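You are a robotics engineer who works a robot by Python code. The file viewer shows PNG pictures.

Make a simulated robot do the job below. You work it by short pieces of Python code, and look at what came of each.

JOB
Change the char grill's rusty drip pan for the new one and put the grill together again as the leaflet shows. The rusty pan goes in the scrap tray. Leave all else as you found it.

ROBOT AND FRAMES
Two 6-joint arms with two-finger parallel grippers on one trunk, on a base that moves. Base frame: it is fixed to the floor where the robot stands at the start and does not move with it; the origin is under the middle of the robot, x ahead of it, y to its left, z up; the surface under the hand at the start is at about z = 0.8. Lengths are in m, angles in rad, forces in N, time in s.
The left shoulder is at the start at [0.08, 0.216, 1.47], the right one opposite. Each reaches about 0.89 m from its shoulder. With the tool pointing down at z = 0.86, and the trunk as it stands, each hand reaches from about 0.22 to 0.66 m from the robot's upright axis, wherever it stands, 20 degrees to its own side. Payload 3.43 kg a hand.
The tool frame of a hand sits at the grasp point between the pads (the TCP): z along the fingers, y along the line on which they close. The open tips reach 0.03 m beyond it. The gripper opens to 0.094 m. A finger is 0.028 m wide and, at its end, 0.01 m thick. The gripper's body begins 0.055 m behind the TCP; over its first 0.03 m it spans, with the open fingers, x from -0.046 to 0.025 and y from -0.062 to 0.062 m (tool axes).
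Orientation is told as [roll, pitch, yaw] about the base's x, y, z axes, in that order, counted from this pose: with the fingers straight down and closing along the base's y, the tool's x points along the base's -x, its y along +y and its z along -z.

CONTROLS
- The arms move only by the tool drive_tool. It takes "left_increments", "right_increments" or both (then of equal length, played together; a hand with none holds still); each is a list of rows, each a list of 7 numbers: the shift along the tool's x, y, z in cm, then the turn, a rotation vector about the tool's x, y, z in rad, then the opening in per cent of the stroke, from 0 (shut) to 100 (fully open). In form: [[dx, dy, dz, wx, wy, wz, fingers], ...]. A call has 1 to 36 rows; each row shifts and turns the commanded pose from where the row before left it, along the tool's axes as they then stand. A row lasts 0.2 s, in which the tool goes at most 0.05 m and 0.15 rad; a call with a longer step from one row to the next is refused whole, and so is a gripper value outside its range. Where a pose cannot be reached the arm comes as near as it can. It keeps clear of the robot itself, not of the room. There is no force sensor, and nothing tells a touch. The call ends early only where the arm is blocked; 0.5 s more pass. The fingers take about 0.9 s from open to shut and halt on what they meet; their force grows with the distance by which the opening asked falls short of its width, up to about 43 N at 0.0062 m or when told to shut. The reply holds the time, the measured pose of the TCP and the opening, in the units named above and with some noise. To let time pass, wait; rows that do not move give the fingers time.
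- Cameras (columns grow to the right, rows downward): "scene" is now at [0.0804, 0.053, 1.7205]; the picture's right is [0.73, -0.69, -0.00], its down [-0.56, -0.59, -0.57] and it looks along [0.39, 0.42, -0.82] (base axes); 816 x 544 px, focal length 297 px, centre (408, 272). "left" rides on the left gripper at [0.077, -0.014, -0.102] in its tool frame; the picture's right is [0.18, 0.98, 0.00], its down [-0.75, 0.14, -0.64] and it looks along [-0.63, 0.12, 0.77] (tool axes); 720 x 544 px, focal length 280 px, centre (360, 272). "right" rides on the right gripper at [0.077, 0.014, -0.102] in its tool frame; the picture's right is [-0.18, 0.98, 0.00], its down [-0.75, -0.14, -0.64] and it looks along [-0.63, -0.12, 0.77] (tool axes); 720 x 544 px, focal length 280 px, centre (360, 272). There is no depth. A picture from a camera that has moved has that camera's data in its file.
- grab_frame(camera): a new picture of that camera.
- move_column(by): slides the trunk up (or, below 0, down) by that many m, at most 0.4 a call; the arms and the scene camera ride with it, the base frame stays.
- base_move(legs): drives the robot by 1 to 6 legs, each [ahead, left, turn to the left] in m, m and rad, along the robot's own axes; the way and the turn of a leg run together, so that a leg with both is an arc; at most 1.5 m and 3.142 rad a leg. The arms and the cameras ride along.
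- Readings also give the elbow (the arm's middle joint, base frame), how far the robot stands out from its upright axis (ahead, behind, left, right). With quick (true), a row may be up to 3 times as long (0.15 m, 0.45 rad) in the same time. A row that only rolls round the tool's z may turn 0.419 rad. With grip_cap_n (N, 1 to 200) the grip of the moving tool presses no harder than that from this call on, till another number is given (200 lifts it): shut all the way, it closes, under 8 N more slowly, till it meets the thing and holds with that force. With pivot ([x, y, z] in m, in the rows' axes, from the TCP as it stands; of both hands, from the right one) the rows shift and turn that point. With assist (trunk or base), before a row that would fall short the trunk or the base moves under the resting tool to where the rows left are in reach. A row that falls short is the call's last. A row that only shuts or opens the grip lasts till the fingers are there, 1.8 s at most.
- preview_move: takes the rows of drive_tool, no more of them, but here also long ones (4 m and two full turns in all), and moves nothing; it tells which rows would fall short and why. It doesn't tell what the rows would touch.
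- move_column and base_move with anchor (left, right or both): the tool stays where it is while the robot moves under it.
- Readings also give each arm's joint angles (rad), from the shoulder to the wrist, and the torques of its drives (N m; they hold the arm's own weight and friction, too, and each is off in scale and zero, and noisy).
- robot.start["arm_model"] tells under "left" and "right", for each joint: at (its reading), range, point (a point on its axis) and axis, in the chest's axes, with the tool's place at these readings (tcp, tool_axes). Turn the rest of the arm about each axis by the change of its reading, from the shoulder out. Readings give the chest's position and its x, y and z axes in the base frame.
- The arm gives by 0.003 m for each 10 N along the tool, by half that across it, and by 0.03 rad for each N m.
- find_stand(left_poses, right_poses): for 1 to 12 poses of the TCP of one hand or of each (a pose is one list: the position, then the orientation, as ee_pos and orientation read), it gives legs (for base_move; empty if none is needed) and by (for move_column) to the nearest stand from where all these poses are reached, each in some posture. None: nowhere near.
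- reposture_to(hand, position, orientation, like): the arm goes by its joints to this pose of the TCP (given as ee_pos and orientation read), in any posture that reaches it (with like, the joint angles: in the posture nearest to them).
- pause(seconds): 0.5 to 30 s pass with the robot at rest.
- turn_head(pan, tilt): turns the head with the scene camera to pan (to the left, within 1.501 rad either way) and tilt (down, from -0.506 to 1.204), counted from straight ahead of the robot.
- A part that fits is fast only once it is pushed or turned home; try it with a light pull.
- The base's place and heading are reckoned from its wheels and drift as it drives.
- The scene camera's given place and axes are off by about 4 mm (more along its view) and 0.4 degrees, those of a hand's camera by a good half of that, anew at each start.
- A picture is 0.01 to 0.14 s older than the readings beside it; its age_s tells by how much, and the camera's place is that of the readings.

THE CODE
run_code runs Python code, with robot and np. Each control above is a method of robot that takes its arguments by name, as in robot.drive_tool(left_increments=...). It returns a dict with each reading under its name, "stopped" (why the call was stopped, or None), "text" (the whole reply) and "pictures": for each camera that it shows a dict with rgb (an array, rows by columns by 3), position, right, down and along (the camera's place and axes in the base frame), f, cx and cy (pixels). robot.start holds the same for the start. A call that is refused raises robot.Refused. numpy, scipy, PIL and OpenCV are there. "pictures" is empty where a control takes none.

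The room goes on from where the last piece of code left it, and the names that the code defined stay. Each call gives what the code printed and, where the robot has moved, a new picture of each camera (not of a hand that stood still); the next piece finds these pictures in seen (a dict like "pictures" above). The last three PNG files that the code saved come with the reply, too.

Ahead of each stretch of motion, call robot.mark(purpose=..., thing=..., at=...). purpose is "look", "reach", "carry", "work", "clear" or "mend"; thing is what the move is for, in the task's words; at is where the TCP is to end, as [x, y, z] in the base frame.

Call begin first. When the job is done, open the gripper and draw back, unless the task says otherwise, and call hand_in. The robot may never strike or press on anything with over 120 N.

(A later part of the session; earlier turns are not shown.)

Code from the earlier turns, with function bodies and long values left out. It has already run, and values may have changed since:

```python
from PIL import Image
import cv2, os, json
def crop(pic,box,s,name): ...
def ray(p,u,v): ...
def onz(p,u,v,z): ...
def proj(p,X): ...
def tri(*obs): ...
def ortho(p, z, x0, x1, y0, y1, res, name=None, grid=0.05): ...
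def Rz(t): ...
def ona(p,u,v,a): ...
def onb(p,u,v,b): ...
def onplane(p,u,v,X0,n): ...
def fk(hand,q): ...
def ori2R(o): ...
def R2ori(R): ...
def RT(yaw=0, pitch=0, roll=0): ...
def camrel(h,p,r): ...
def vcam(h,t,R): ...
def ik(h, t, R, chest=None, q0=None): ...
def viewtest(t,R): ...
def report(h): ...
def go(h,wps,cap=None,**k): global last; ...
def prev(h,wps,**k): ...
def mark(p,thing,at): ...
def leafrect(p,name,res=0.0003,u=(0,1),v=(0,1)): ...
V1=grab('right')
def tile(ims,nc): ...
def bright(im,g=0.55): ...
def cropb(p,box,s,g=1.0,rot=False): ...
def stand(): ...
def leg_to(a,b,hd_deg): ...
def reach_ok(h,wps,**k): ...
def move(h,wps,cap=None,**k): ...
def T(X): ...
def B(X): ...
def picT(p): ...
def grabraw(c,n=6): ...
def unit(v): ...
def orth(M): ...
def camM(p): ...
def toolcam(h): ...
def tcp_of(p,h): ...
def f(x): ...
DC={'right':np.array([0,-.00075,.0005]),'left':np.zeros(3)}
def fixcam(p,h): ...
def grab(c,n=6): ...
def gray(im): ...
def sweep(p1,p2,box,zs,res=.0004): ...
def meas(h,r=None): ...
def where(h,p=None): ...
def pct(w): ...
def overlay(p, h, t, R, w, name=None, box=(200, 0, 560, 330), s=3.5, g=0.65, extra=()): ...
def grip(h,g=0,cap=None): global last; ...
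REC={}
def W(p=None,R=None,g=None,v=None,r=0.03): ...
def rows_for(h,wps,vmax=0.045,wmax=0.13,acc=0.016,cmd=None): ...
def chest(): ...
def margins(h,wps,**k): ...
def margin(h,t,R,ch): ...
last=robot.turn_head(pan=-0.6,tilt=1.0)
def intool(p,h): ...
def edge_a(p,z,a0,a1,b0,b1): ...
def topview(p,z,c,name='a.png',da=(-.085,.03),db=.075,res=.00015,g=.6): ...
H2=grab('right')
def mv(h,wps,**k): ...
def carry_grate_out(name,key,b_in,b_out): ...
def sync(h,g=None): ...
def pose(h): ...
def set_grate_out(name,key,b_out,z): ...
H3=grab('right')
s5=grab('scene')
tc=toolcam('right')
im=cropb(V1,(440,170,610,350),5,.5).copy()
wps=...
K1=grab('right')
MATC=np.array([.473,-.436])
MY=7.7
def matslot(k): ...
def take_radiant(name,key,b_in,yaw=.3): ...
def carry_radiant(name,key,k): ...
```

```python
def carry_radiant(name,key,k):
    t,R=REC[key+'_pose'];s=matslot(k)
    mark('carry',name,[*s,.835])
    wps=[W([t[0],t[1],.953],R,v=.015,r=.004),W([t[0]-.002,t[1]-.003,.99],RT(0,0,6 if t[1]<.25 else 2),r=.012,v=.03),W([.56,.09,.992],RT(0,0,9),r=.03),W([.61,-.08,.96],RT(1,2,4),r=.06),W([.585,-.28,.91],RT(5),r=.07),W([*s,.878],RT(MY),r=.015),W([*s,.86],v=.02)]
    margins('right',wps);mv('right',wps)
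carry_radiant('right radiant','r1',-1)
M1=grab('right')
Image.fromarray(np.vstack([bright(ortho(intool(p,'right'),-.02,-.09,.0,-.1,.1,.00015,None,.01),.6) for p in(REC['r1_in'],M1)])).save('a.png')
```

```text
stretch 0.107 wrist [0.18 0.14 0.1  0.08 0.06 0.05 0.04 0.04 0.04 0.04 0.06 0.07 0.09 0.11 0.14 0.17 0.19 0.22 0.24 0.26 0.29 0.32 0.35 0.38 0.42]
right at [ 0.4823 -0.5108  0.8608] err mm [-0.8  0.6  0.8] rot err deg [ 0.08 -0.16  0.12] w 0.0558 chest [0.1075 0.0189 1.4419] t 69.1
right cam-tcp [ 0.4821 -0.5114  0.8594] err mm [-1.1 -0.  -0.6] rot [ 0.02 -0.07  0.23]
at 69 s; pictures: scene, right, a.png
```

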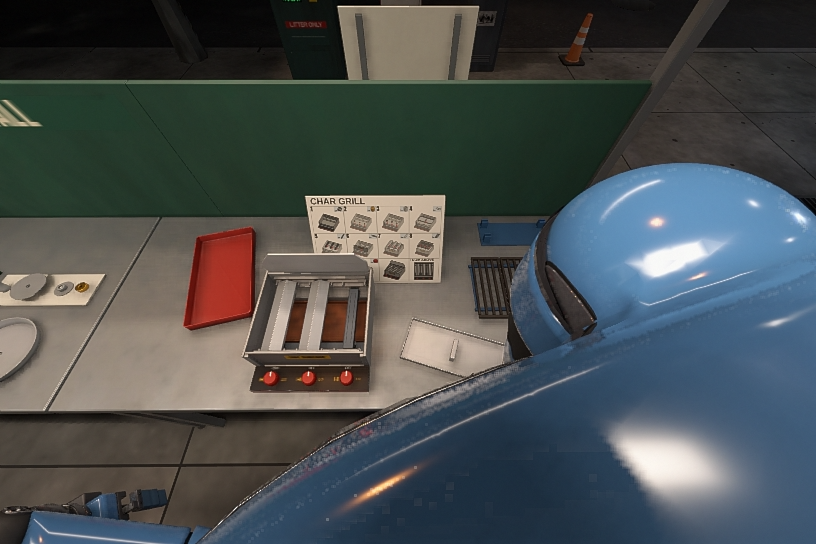

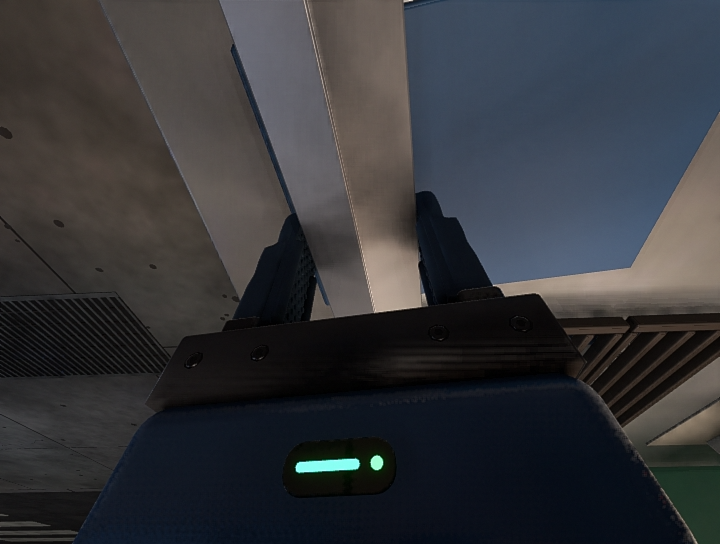

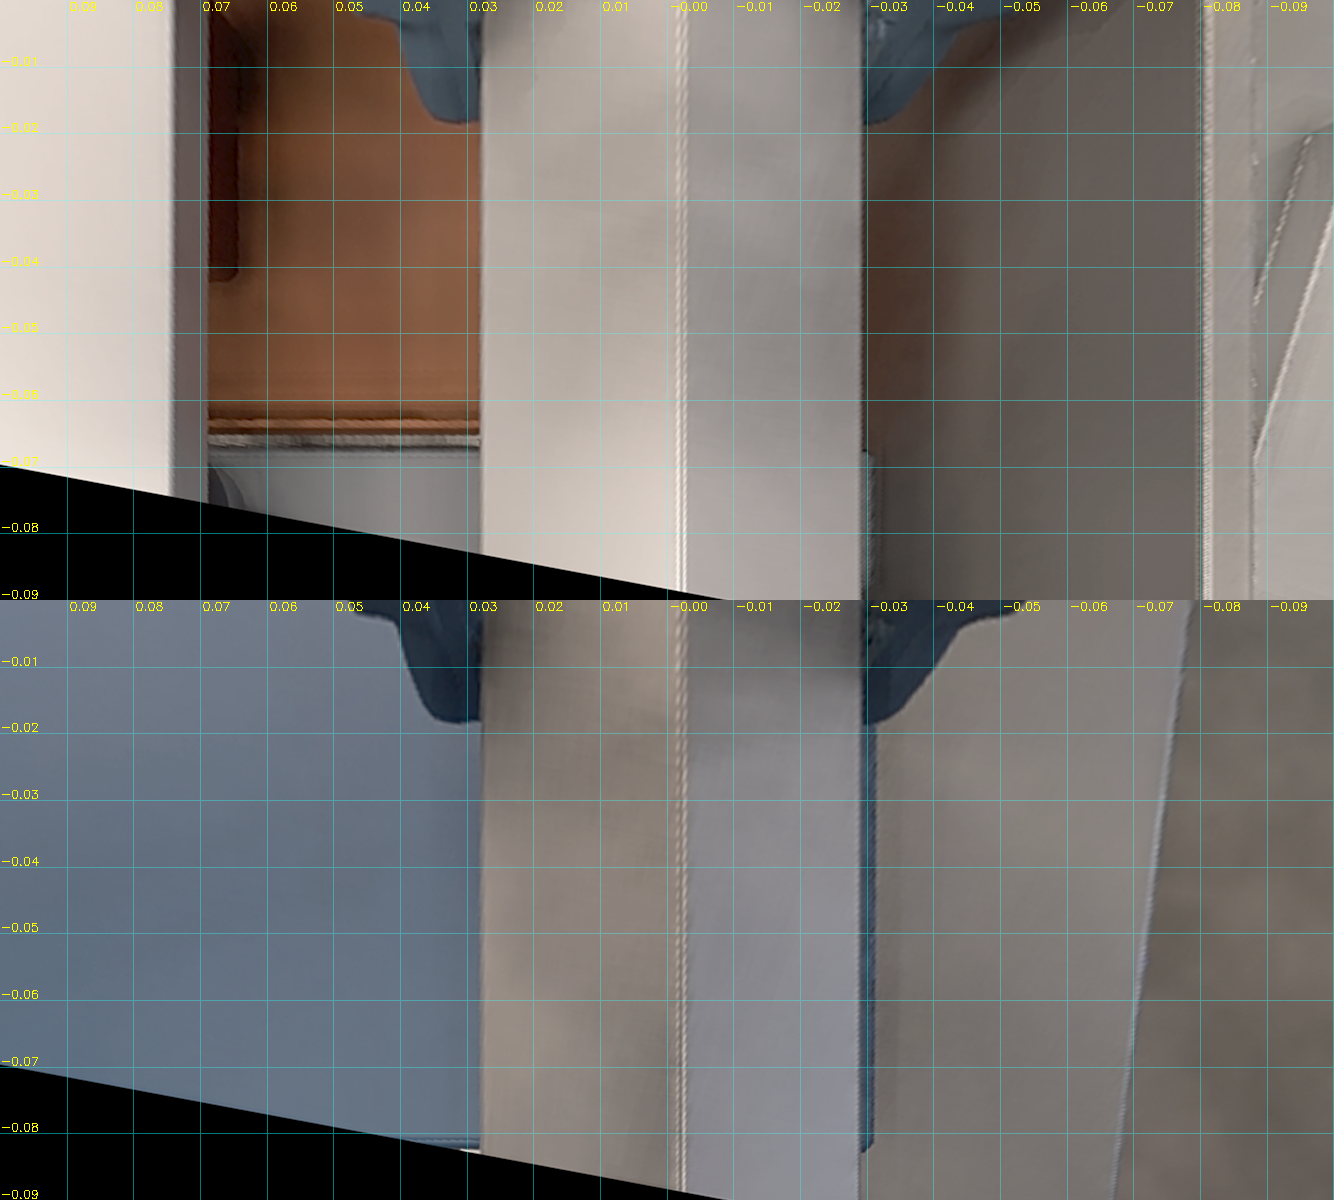

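```python
def set_radiant(name,key,k,z):
    s=matslot(k)
    mv('right',[W([*s,z],RT(MY),v=.012)])
    REC[key+'_out']=grab('right');REC[key+'_outpose']=pose('right')
    mark('clear',name,[*s,.88])
    grip('right',pct(.065));REC[key+'_rel']=grab('right');where('right')
def back_to_radiant(name,k,b):
    s=matslot(k);mark('reach',name,[.5625,b,.917])
    wps=[W([*s,.885],r=.015),W([.585,-.26,.915],RT(5),r=.07),W([.61,-.08,.955],RT(1,3,3),r=.06),W([.563,.09,.984],RT(0,4,5),r=.04),W([.563,b,.974],RT(0.2))]
    margins('right',wps);mv('right',wps)
set_radiant('right radiant','r1',-1,.8335)
Image.fromarray(np.vstack([bright(ortho(intool(p,'right'),-.02,-.09,.0,-.1,.1,.00015,None,.01),.6) for p in(REC['r1_out'],REC['r1_rel'])])).save('b.png')
back_to_radiant('middle radiant',-1,.3005)
K2=grab('right');topview(K2,.8975,[.56,.27],da=(-.125,.11),db=.14,res=.0002);
```

```text
right at [ 0.4811 -0.5115  0.8379] err mm [-2.1 -0.2  4.4] rot err deg [-0.05 -0.06  0.12] w 0.0558 chest [0.1077 0.0211 1.4406] t 70.1
right cam-tcp [ 0.4821 -0.5126  0.8385] err mm [-1.  -1.3  5. ] rot [ 0.07 -0.09  0.08]
right at [ 0.4833 -0.514   0.8385] err mm [ 0.1 -2.7  5. ] rot err deg [0.05 0.06 0.01] w 0.0644 chest [0.1081 0.0197 1.4411] t 70.9
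right cam-tcp [ 0.4833 -0.5135  0.8374] err mm [ 0.1 -2.2  3.9] rot [ 0.07  0.01 -0.06]
stretch 0.097 wrist [0.47 0.39 0.34 0.32 0.29 0.26 0.23 0.21 0.2  0.18 0.16 0.14 0.13 0.12 0.1  0.1  0.09 0.08 0.07 0.07 0.09 0.11 0.13 0.15]
right at [0.5651 0.3019 0.9699] err mm [ 2.1  1.4 -4.1] rot err deg [-0.06 -0.   -0.23] w 0.0643 chest [0.1085 0.0196 1.4412] t 76.0
right cam-tcp [0.565  0.3011 0.9703] err mm [ 2.   0.6 -3.7] rot [-0.05 -0.19 -0.24]
at 76 s; pictures: scene, right, b.png, a.png
```

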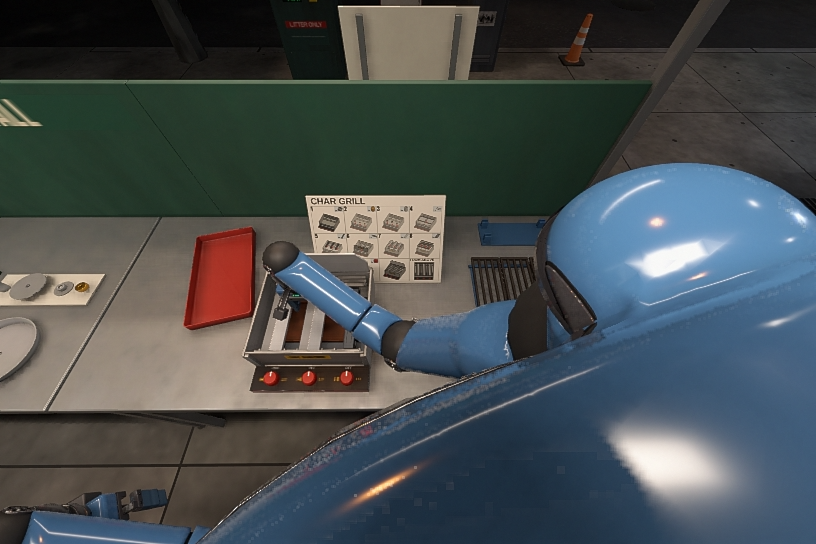

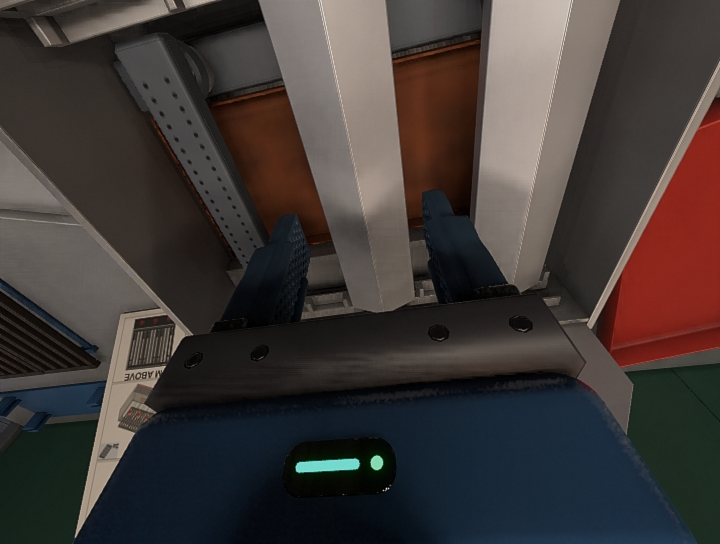

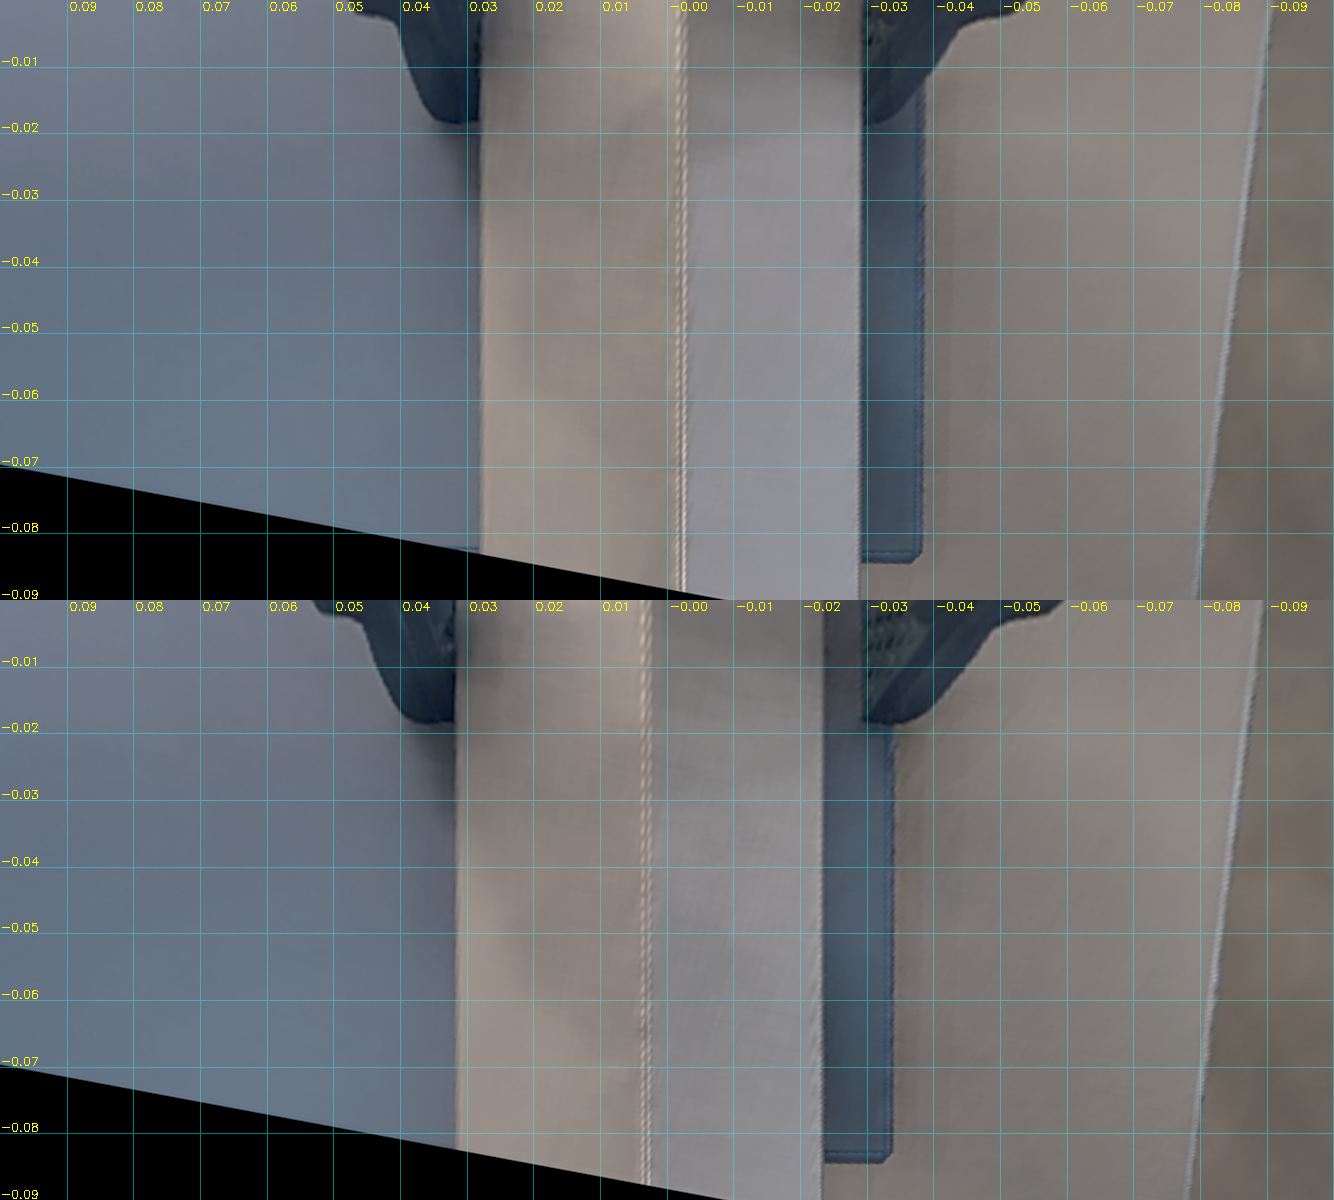

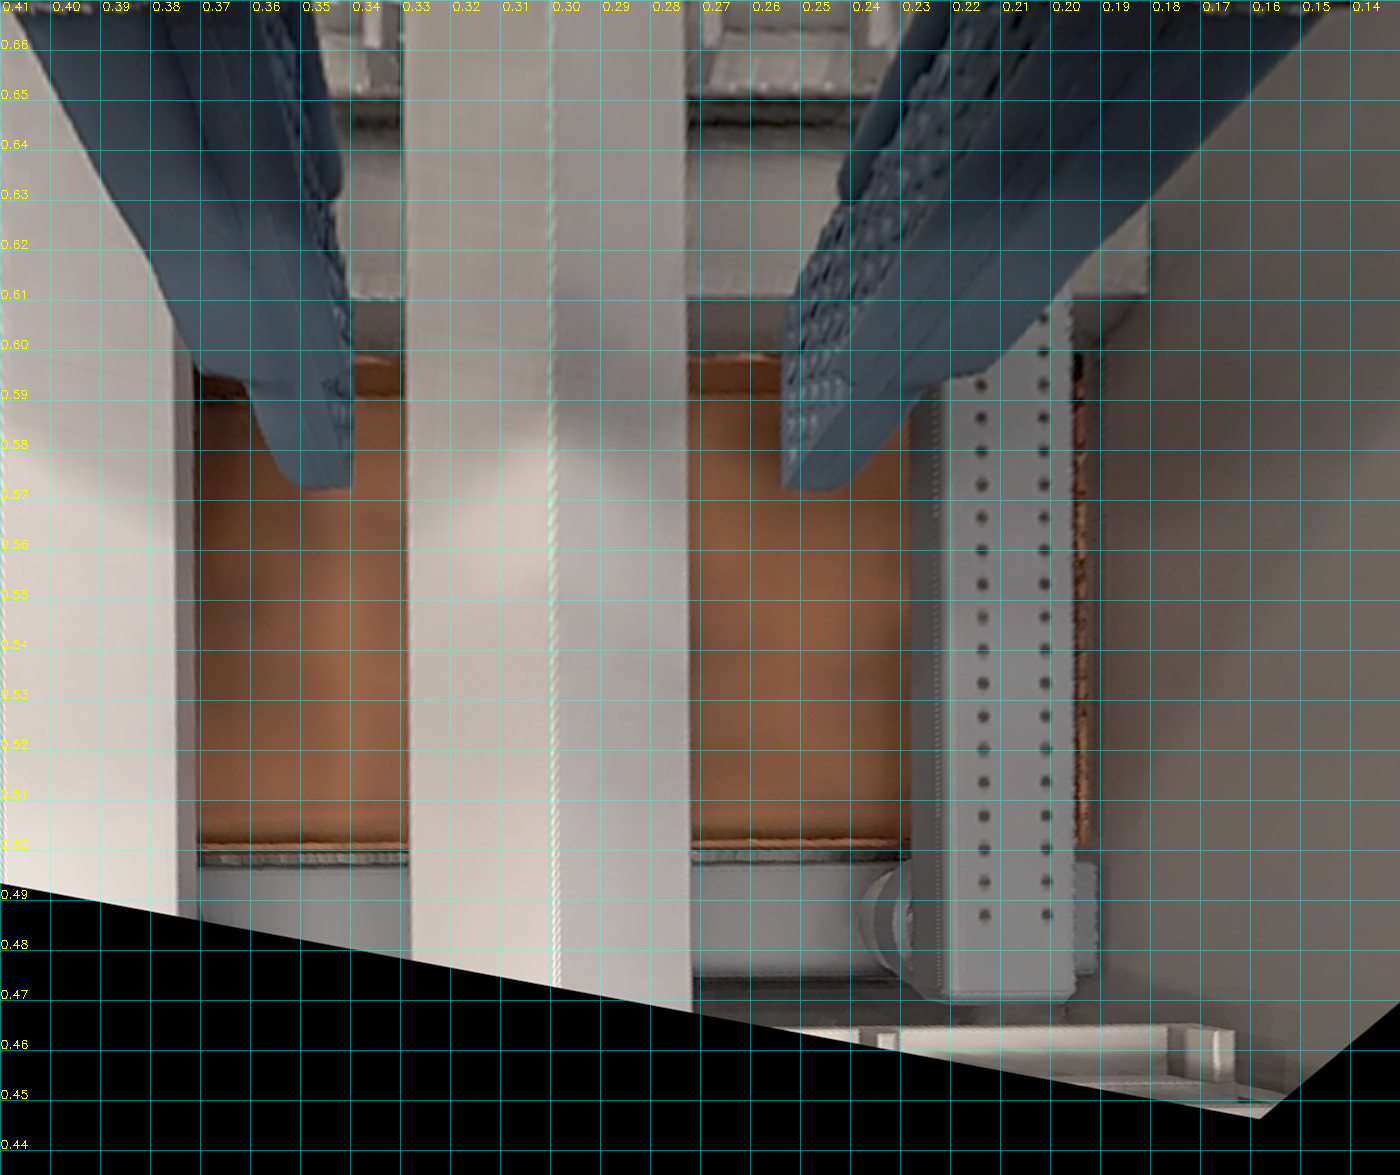

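```python
take_radiant('middle radiant','r2',.3003,.2)
carry_radiant('middle radiant','r2',0)
M2=grab('right')
Image.fromarray(np.vstack([bright(ortho(intool(p,'right'),-.02,-.09,.0,-.1,.1,.00015,None,.01),.6) for p in(REC['r2_in'],M2)])).save('a.png')
print(REC['r1_pose'][0],REC['r2_pose'][0])
```

```text
right at [0.5629 0.2989 0.9143] err mm [ 0.4 -1.4 -2.7] rot err deg [0.06 0.29 0.17] w 0.0643 chest [0.1085 0.0193 1.4412] t 77.3
right cam-tcp [0.564  0.2995 0.9143] err mm [ 1.5 -0.8 -2.7] rot [-0.11  0.3   0.16]
right at [0.5632 0.2992 0.9142] err mm [ 0.7 -1.1 -2.8] rot err deg [0.06 0.29 0.23] w 0.0558 chest [0.1084 0.0191 1.4412] t 78.4
right cam-tcp [0.5642 0.2997 0.9141] err mm [ 1.7 -0.6 -2.9] rot [-0.08  0.31  0.18]
stretch 0.103 wrist [0.28 0.23 0.19 0.14 0.11 0.09 0.06 0.05 0.04 0.04 0.04 0.05 0.06 0.08 0.1  0.12 0.15 0.18 0.21 0.23 0.26 0.28 0.3  0.33 0.37]
right at [ 0.4699 -0.4346  0.8619] err mm [-3.1  1.4  1.9] rot err deg [-0.14 -0.25 -0.16] w 0.0558 chest [0.1083 0.019  1.441 ] t 83.9
right cam-tcp [ 0.4707 -0.4344  0.8618] err mm [-2.3  1.6  1.8] rot [-0.29 -0.24 -0.15]
[0.5641 0.201  0.9163] [0.5637 0.2995 0.9142]
at 84 s; pictures: scene, right, a.png
```

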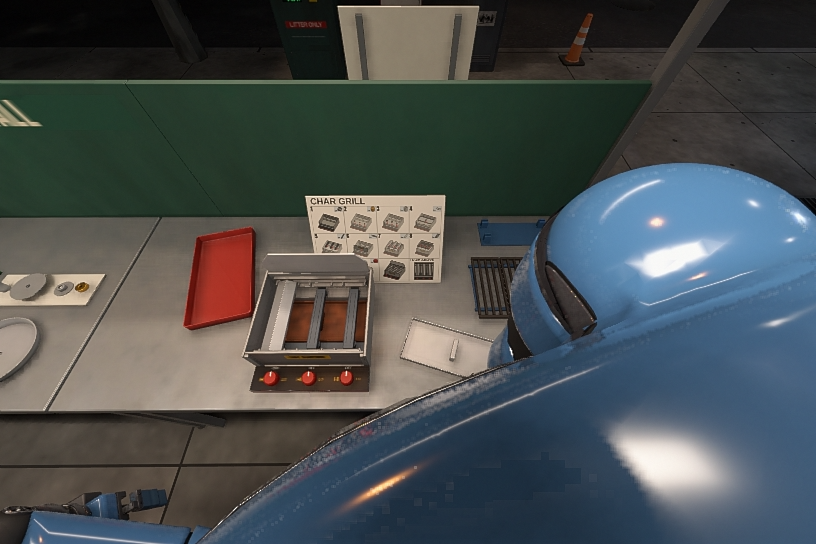

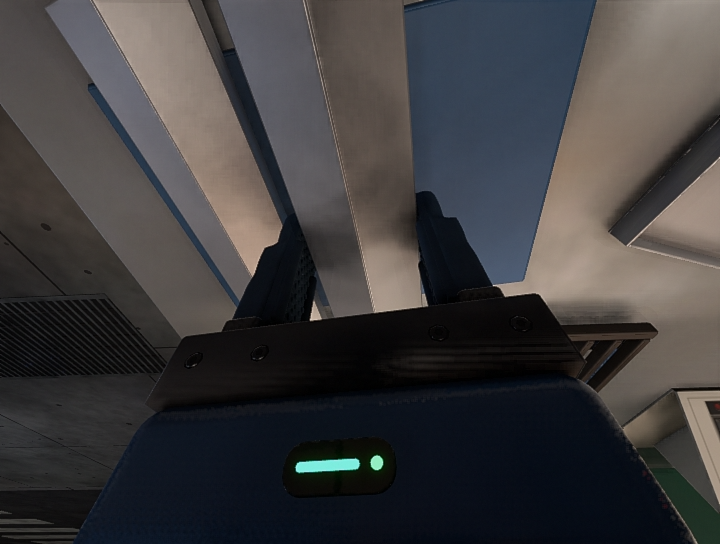

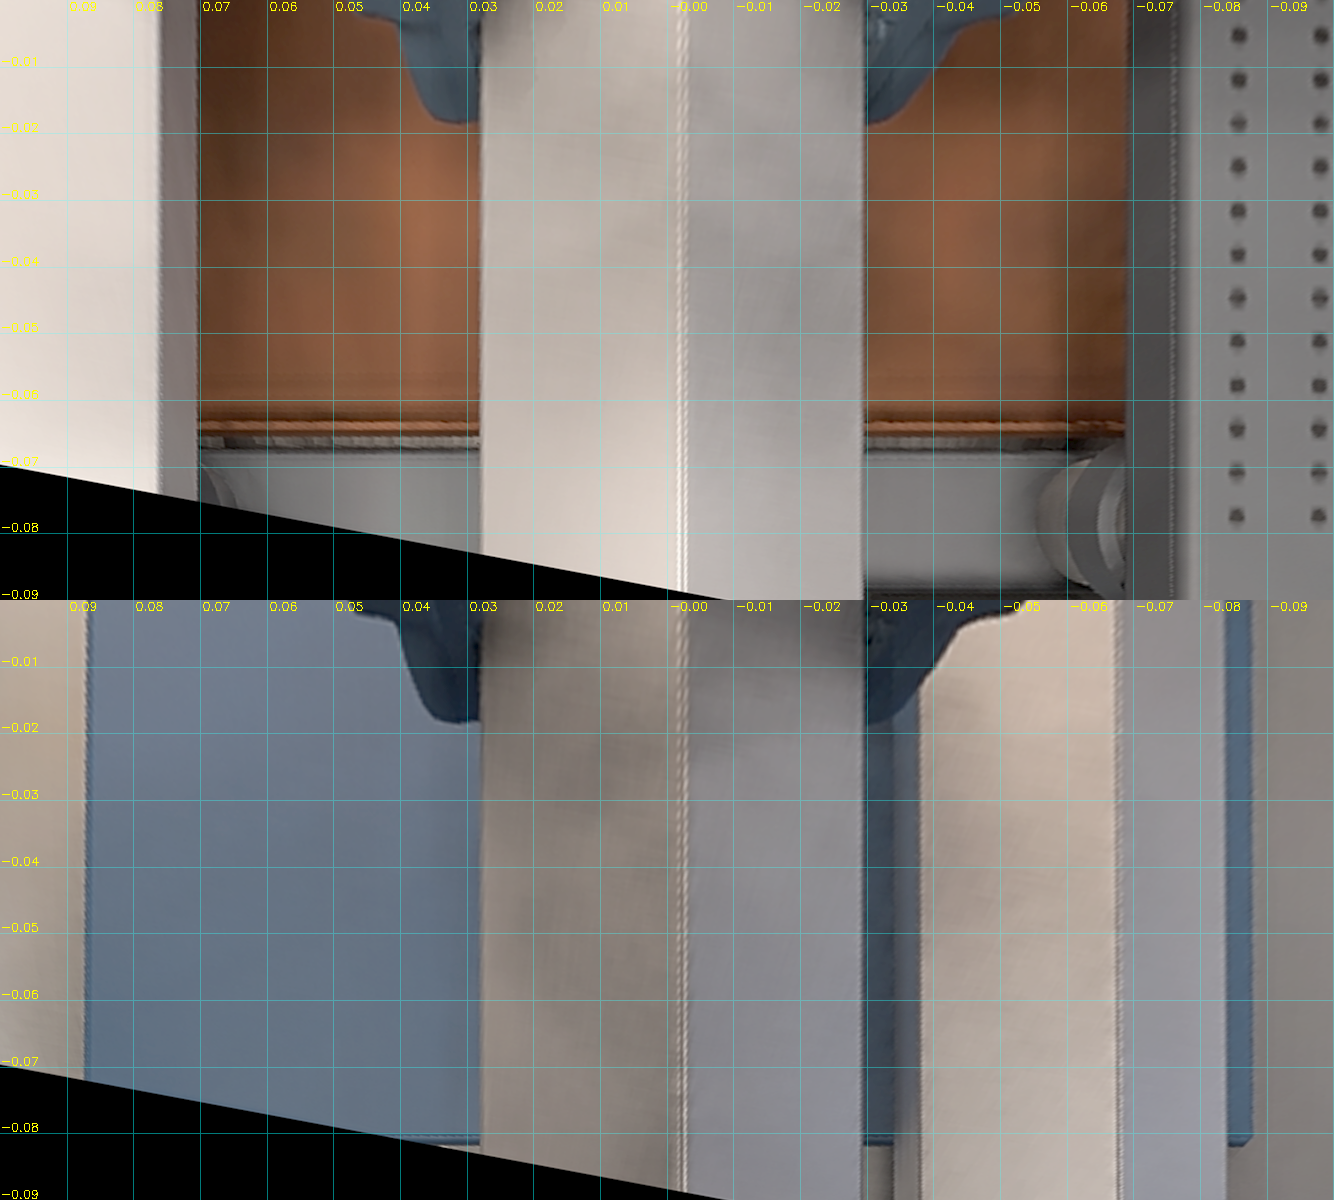

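```python
set_radiant('middle radiant','r2',0,.8385)
back_to_radiant('left radiant',0,.402)
K3=grab('right');topview(K3,.8975,[.56,.35],da=(-.125,.11),db=.14,res=.0002);
```

```text
right at [ 0.4732 -0.4359  0.8377] err mm [ 0.2  0.1 -0.8] rot err deg [-0.1   0.33 -0.11] w 0.0558 chest [0.1082 0.019  1.441 ] t 84.8
right cam-tcp [ 0.4744 -0.4356  0.8387] err mm [1.4 0.4 0.2] rot [-0.04  0.25 -0.23]
right at [ 0.4728 -0.4363  0.8393] err mm [-0.2 -0.3  0.8] rot err deg [ 0.37  0.22 -0.16] w 0.0644 chest [0.1078 0.0194 1.441 ] t 85.6
right cam-tcp [ 0.4739 -0.4355  0.838 ] err mm [ 0.9  0.5 -0.5] rot [ 0.24  0.22 -0.24]
stretch 0.046 wrist [0.39 0.33 0.28 0.27 0.25 0.23 0.21 0.19 0.17 0.15 0.13 0.12 0.11 0.1  0.09 0.08 0.07 0.08 0.09 0.11 0.14 0.19 0.26 0.32 0.35]
right at [0.5591 0.4057 0.97  ] err mm [-3.9  3.7 -4. ] rot err deg [-0.23  0.06  0.4 ] w 0.0644 chest [0.108  0.0194 1.441 ] t 91.0
right cam-tcp [0.56   0.406  0.9697] err mm [-3.   4.  -4.3] rot [-0.35  0.05  0.28]
at 91 s; pictures: scene, right, a.png
```

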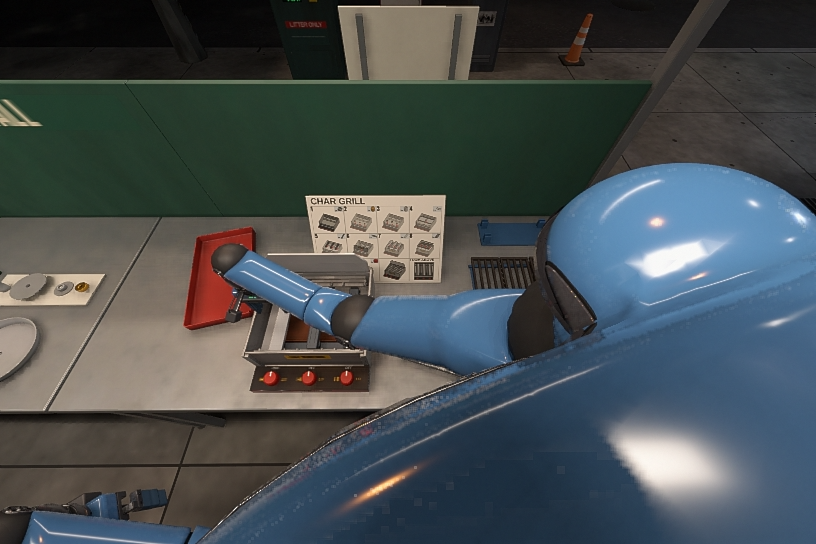

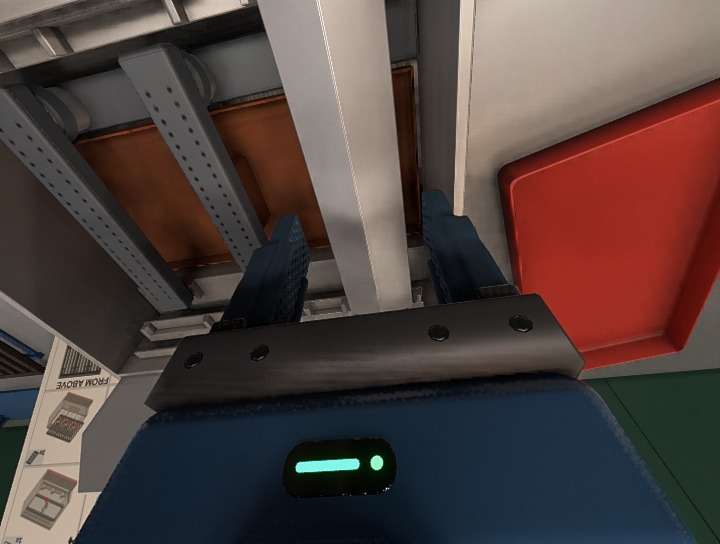

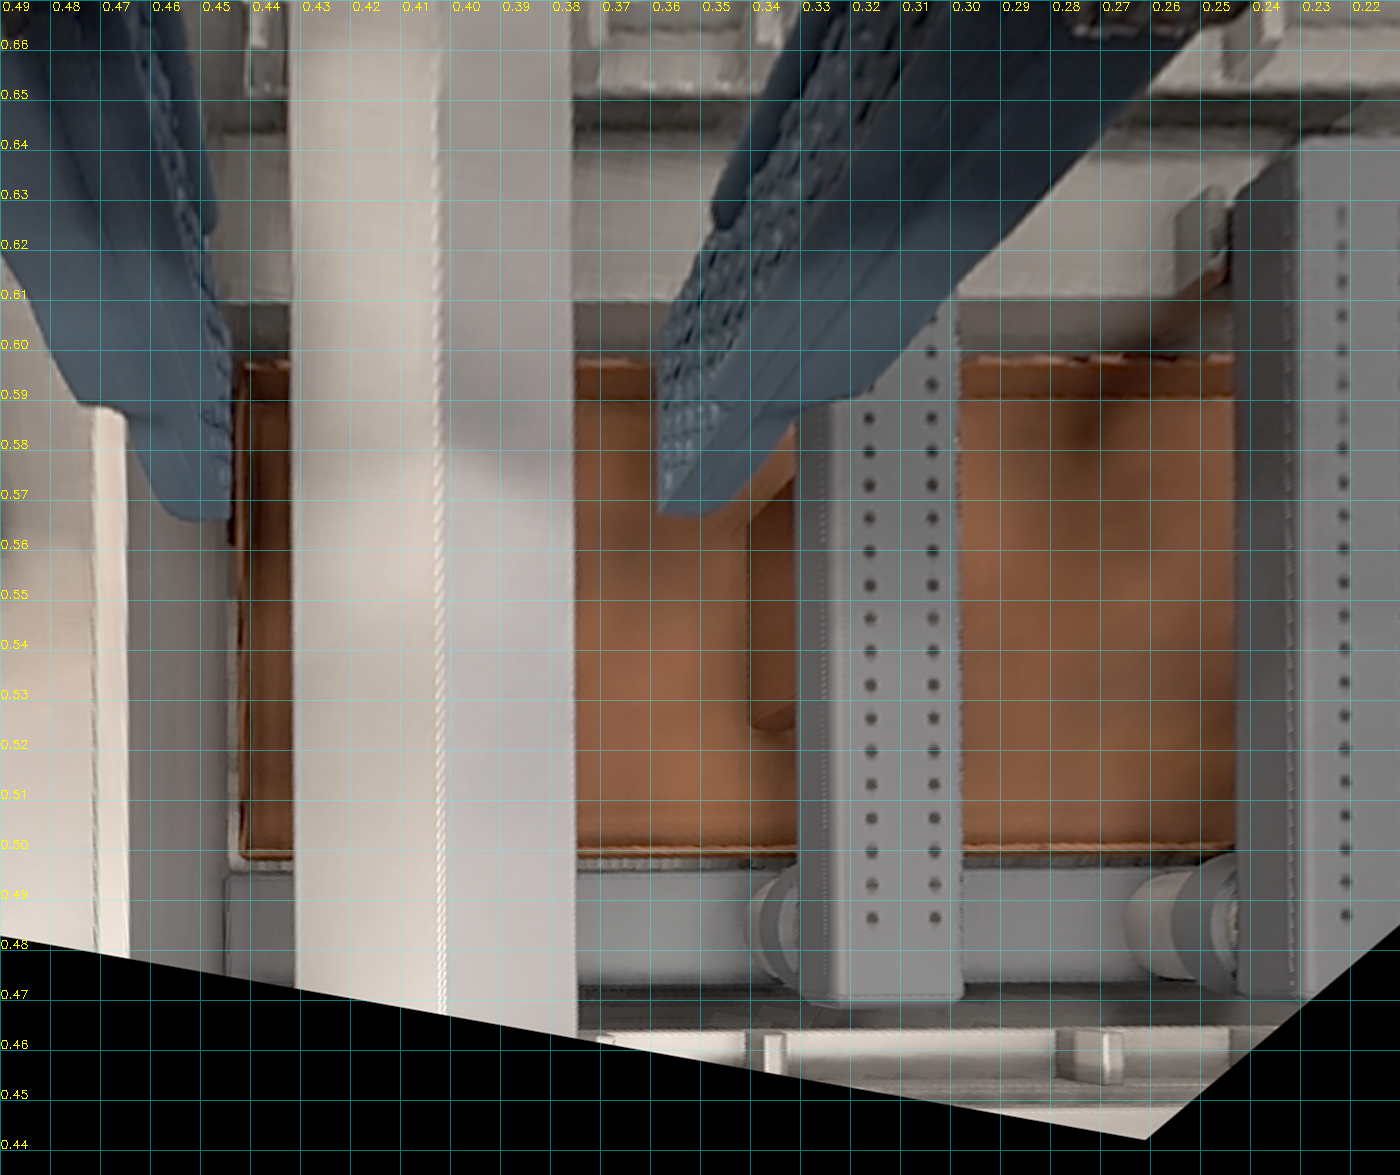

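```python
take_radiant('left radiant','r3',.4028,.2)
carry_radiant('left radiant','r3',1)
M3=grab('right')
Image.fromarray(np.vstack([bright(ortho(intool(p,'right'),-.02,-.09,.0,-.1,.1,.00015,None,.01),.6) for p in(REC['r3_in'],M3)])).save('a.png')
print(REC['r3_pose'][0])
s6=grab('scene');Image.fromarray(cropb(s6,(235,245,385,400),7,.7)).save('b.png')
```

```text
right at [0.5625 0.4002 0.9177] err mm [-0.  -2.6  0.7] rot err deg [ 0.23  0.06 -0.17] w 0.0644 chest [0.1079 0.0195 1.441 ] t 92.2
right cam-tcp [0.5626 0.4017 0.9168] err mm [ 0.1 -1.1 -0.2] rot [ 0.23  0.05 -0.14]
right at [0.5628 0.4007 0.9182] err mm [ 0.3 -2.1  1.2] rot err deg [ 0.23  0.   -0.17] w 0.0559 chest [0.1079 0.0193 1.441 ] t 93.4
right cam-tcp [0.5629 0.4021 0.9173] err mm [ 0.4 -0.7  0.3] rot [ 0.28  0.04 -0.13]
stretch 0.026 wrist [0.51 0.45 0.39 0.32 0.27 0.23 0.17 0.12 0.09 0.06 0.05 0.04 0.04 0.04 0.06 0.08 0.1  0.12 0.14 0.17 0.21 0.24 0.27 0.29 0.32 0.36]
right at [ 0.4624 -0.3626  0.8632] err mm [-0.4 -1.9  3.2] rot err deg [-0.04 -0.12  0.07] w 0.0559 chest [0.1082 0.019  1.441 ] t 99.0
right cam-tcp [ 0.4619 -0.3629  0.8627] err mm [-1.  -2.2  2.7] rot [-0.08 -0.21  0.01]
[0.5628 0.4014 0.9177]
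at 99 s; pictures: scene, right, a.png, b.png
```

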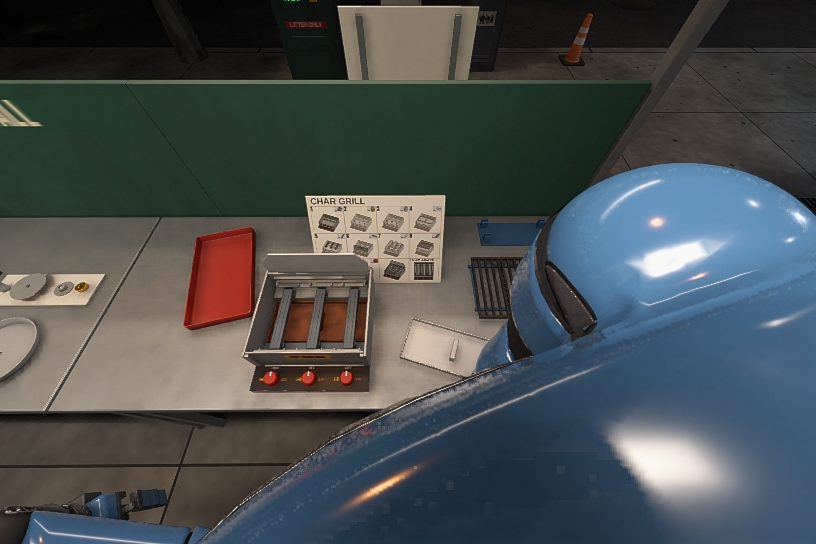

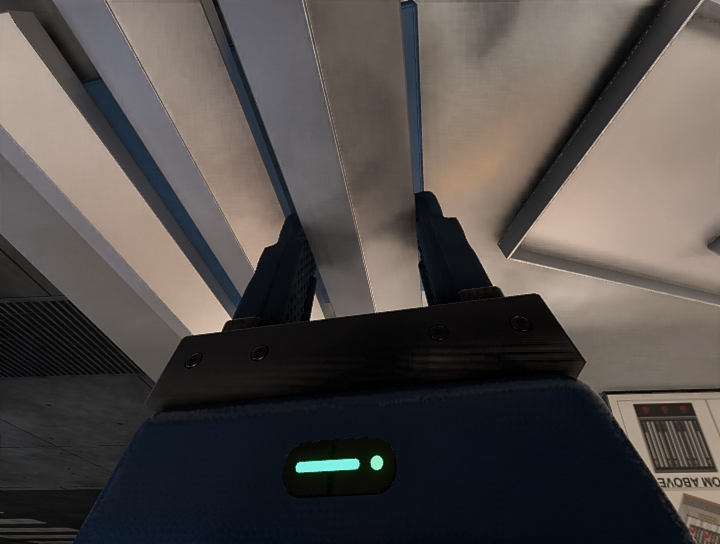

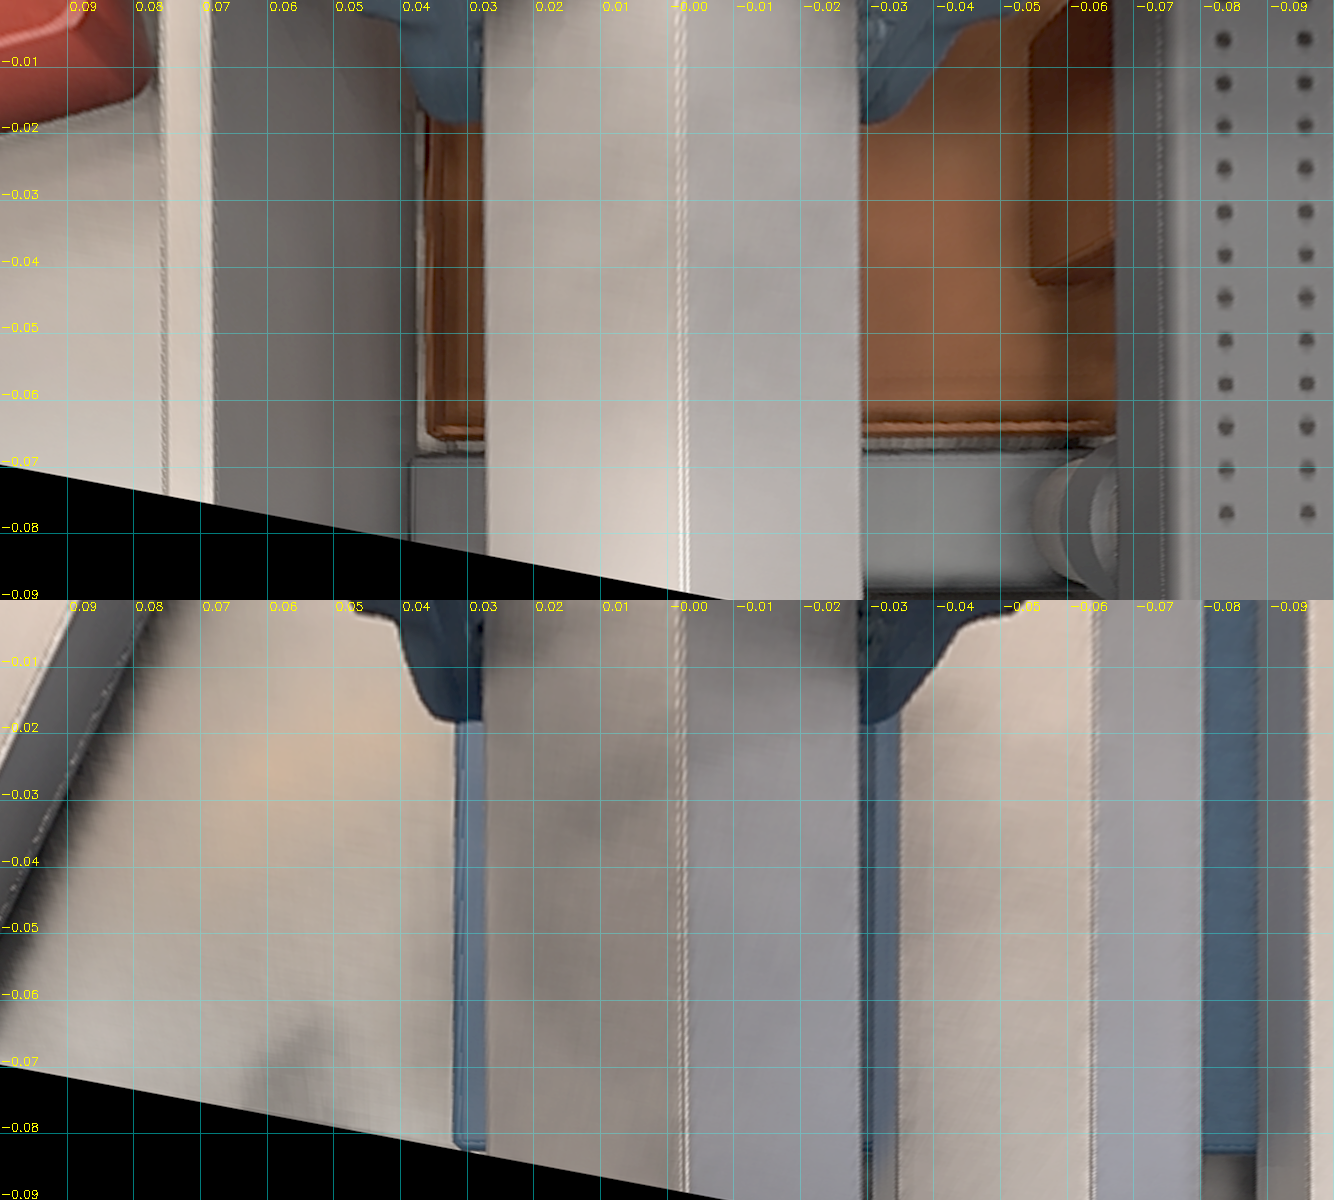

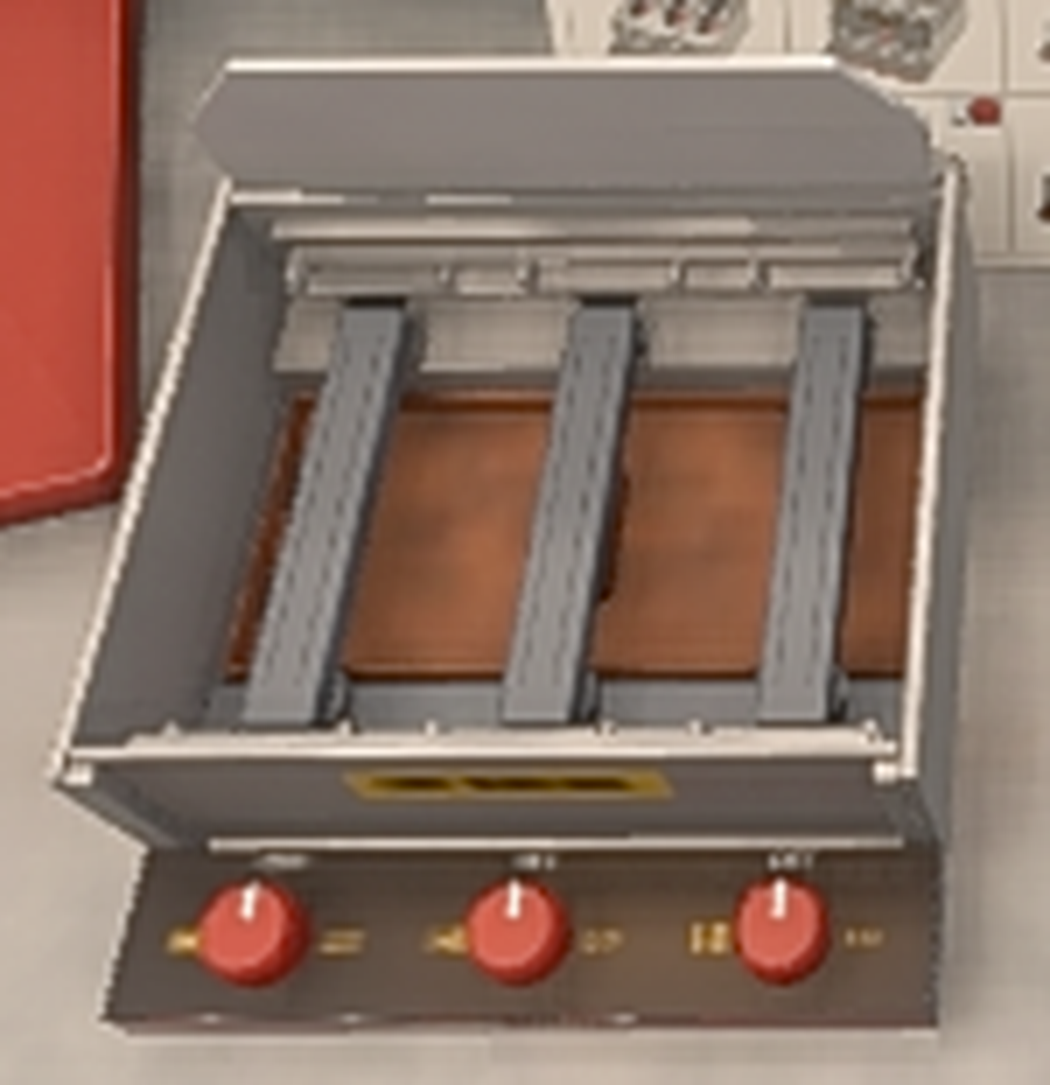

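```python
set_radiant('left radiant','r3',1,.839)
r2=REC['r2_in'];r3=REC['r3_in'];r1=REC['r1_in']
Image.fromarray(tile([cropb(K2,(90,10,240,130),5,.55),cropb(K3,(0,30,230,150),3.3,.55),cropb(r2,(0,20,150,140),5,.55),cropb(r3,(0,20,150,140),5,.55),cropb(K3,(120,240,270,360),5,.55),cropb(r3,(120,260,270,380),5,.55)],2)).save('a.png')
```

```text
right at [ 0.4633 -0.3604  0.8402] err mm [0.5 0.3 1.2] rot err deg [-0.1   0.33  0.07] w 0.0559 chest [0.1082 0.019  1.441 ] t 100.0
right cam-tcp [ 0.4651 -0.3607  0.8383] err mm [ 2.3 -0.  -0.7] rot [-0.03  0.31  0.04]
right at [ 0.4634 -0.3605  0.8407] err mm [0.6 0.2 1.7] rot err deg [-0.16  0.33  0.07] w 0.0646 chest [0.1078 0.0193 1.441 ] t 100.8
right cam-tcp [ 0.4652 -0.3608  0.8388] err mm [ 2.4 -0.1 -0.2] rot [-0.08  0.27  0.03]
at 101 s; pictures: scene, right, a.png
```

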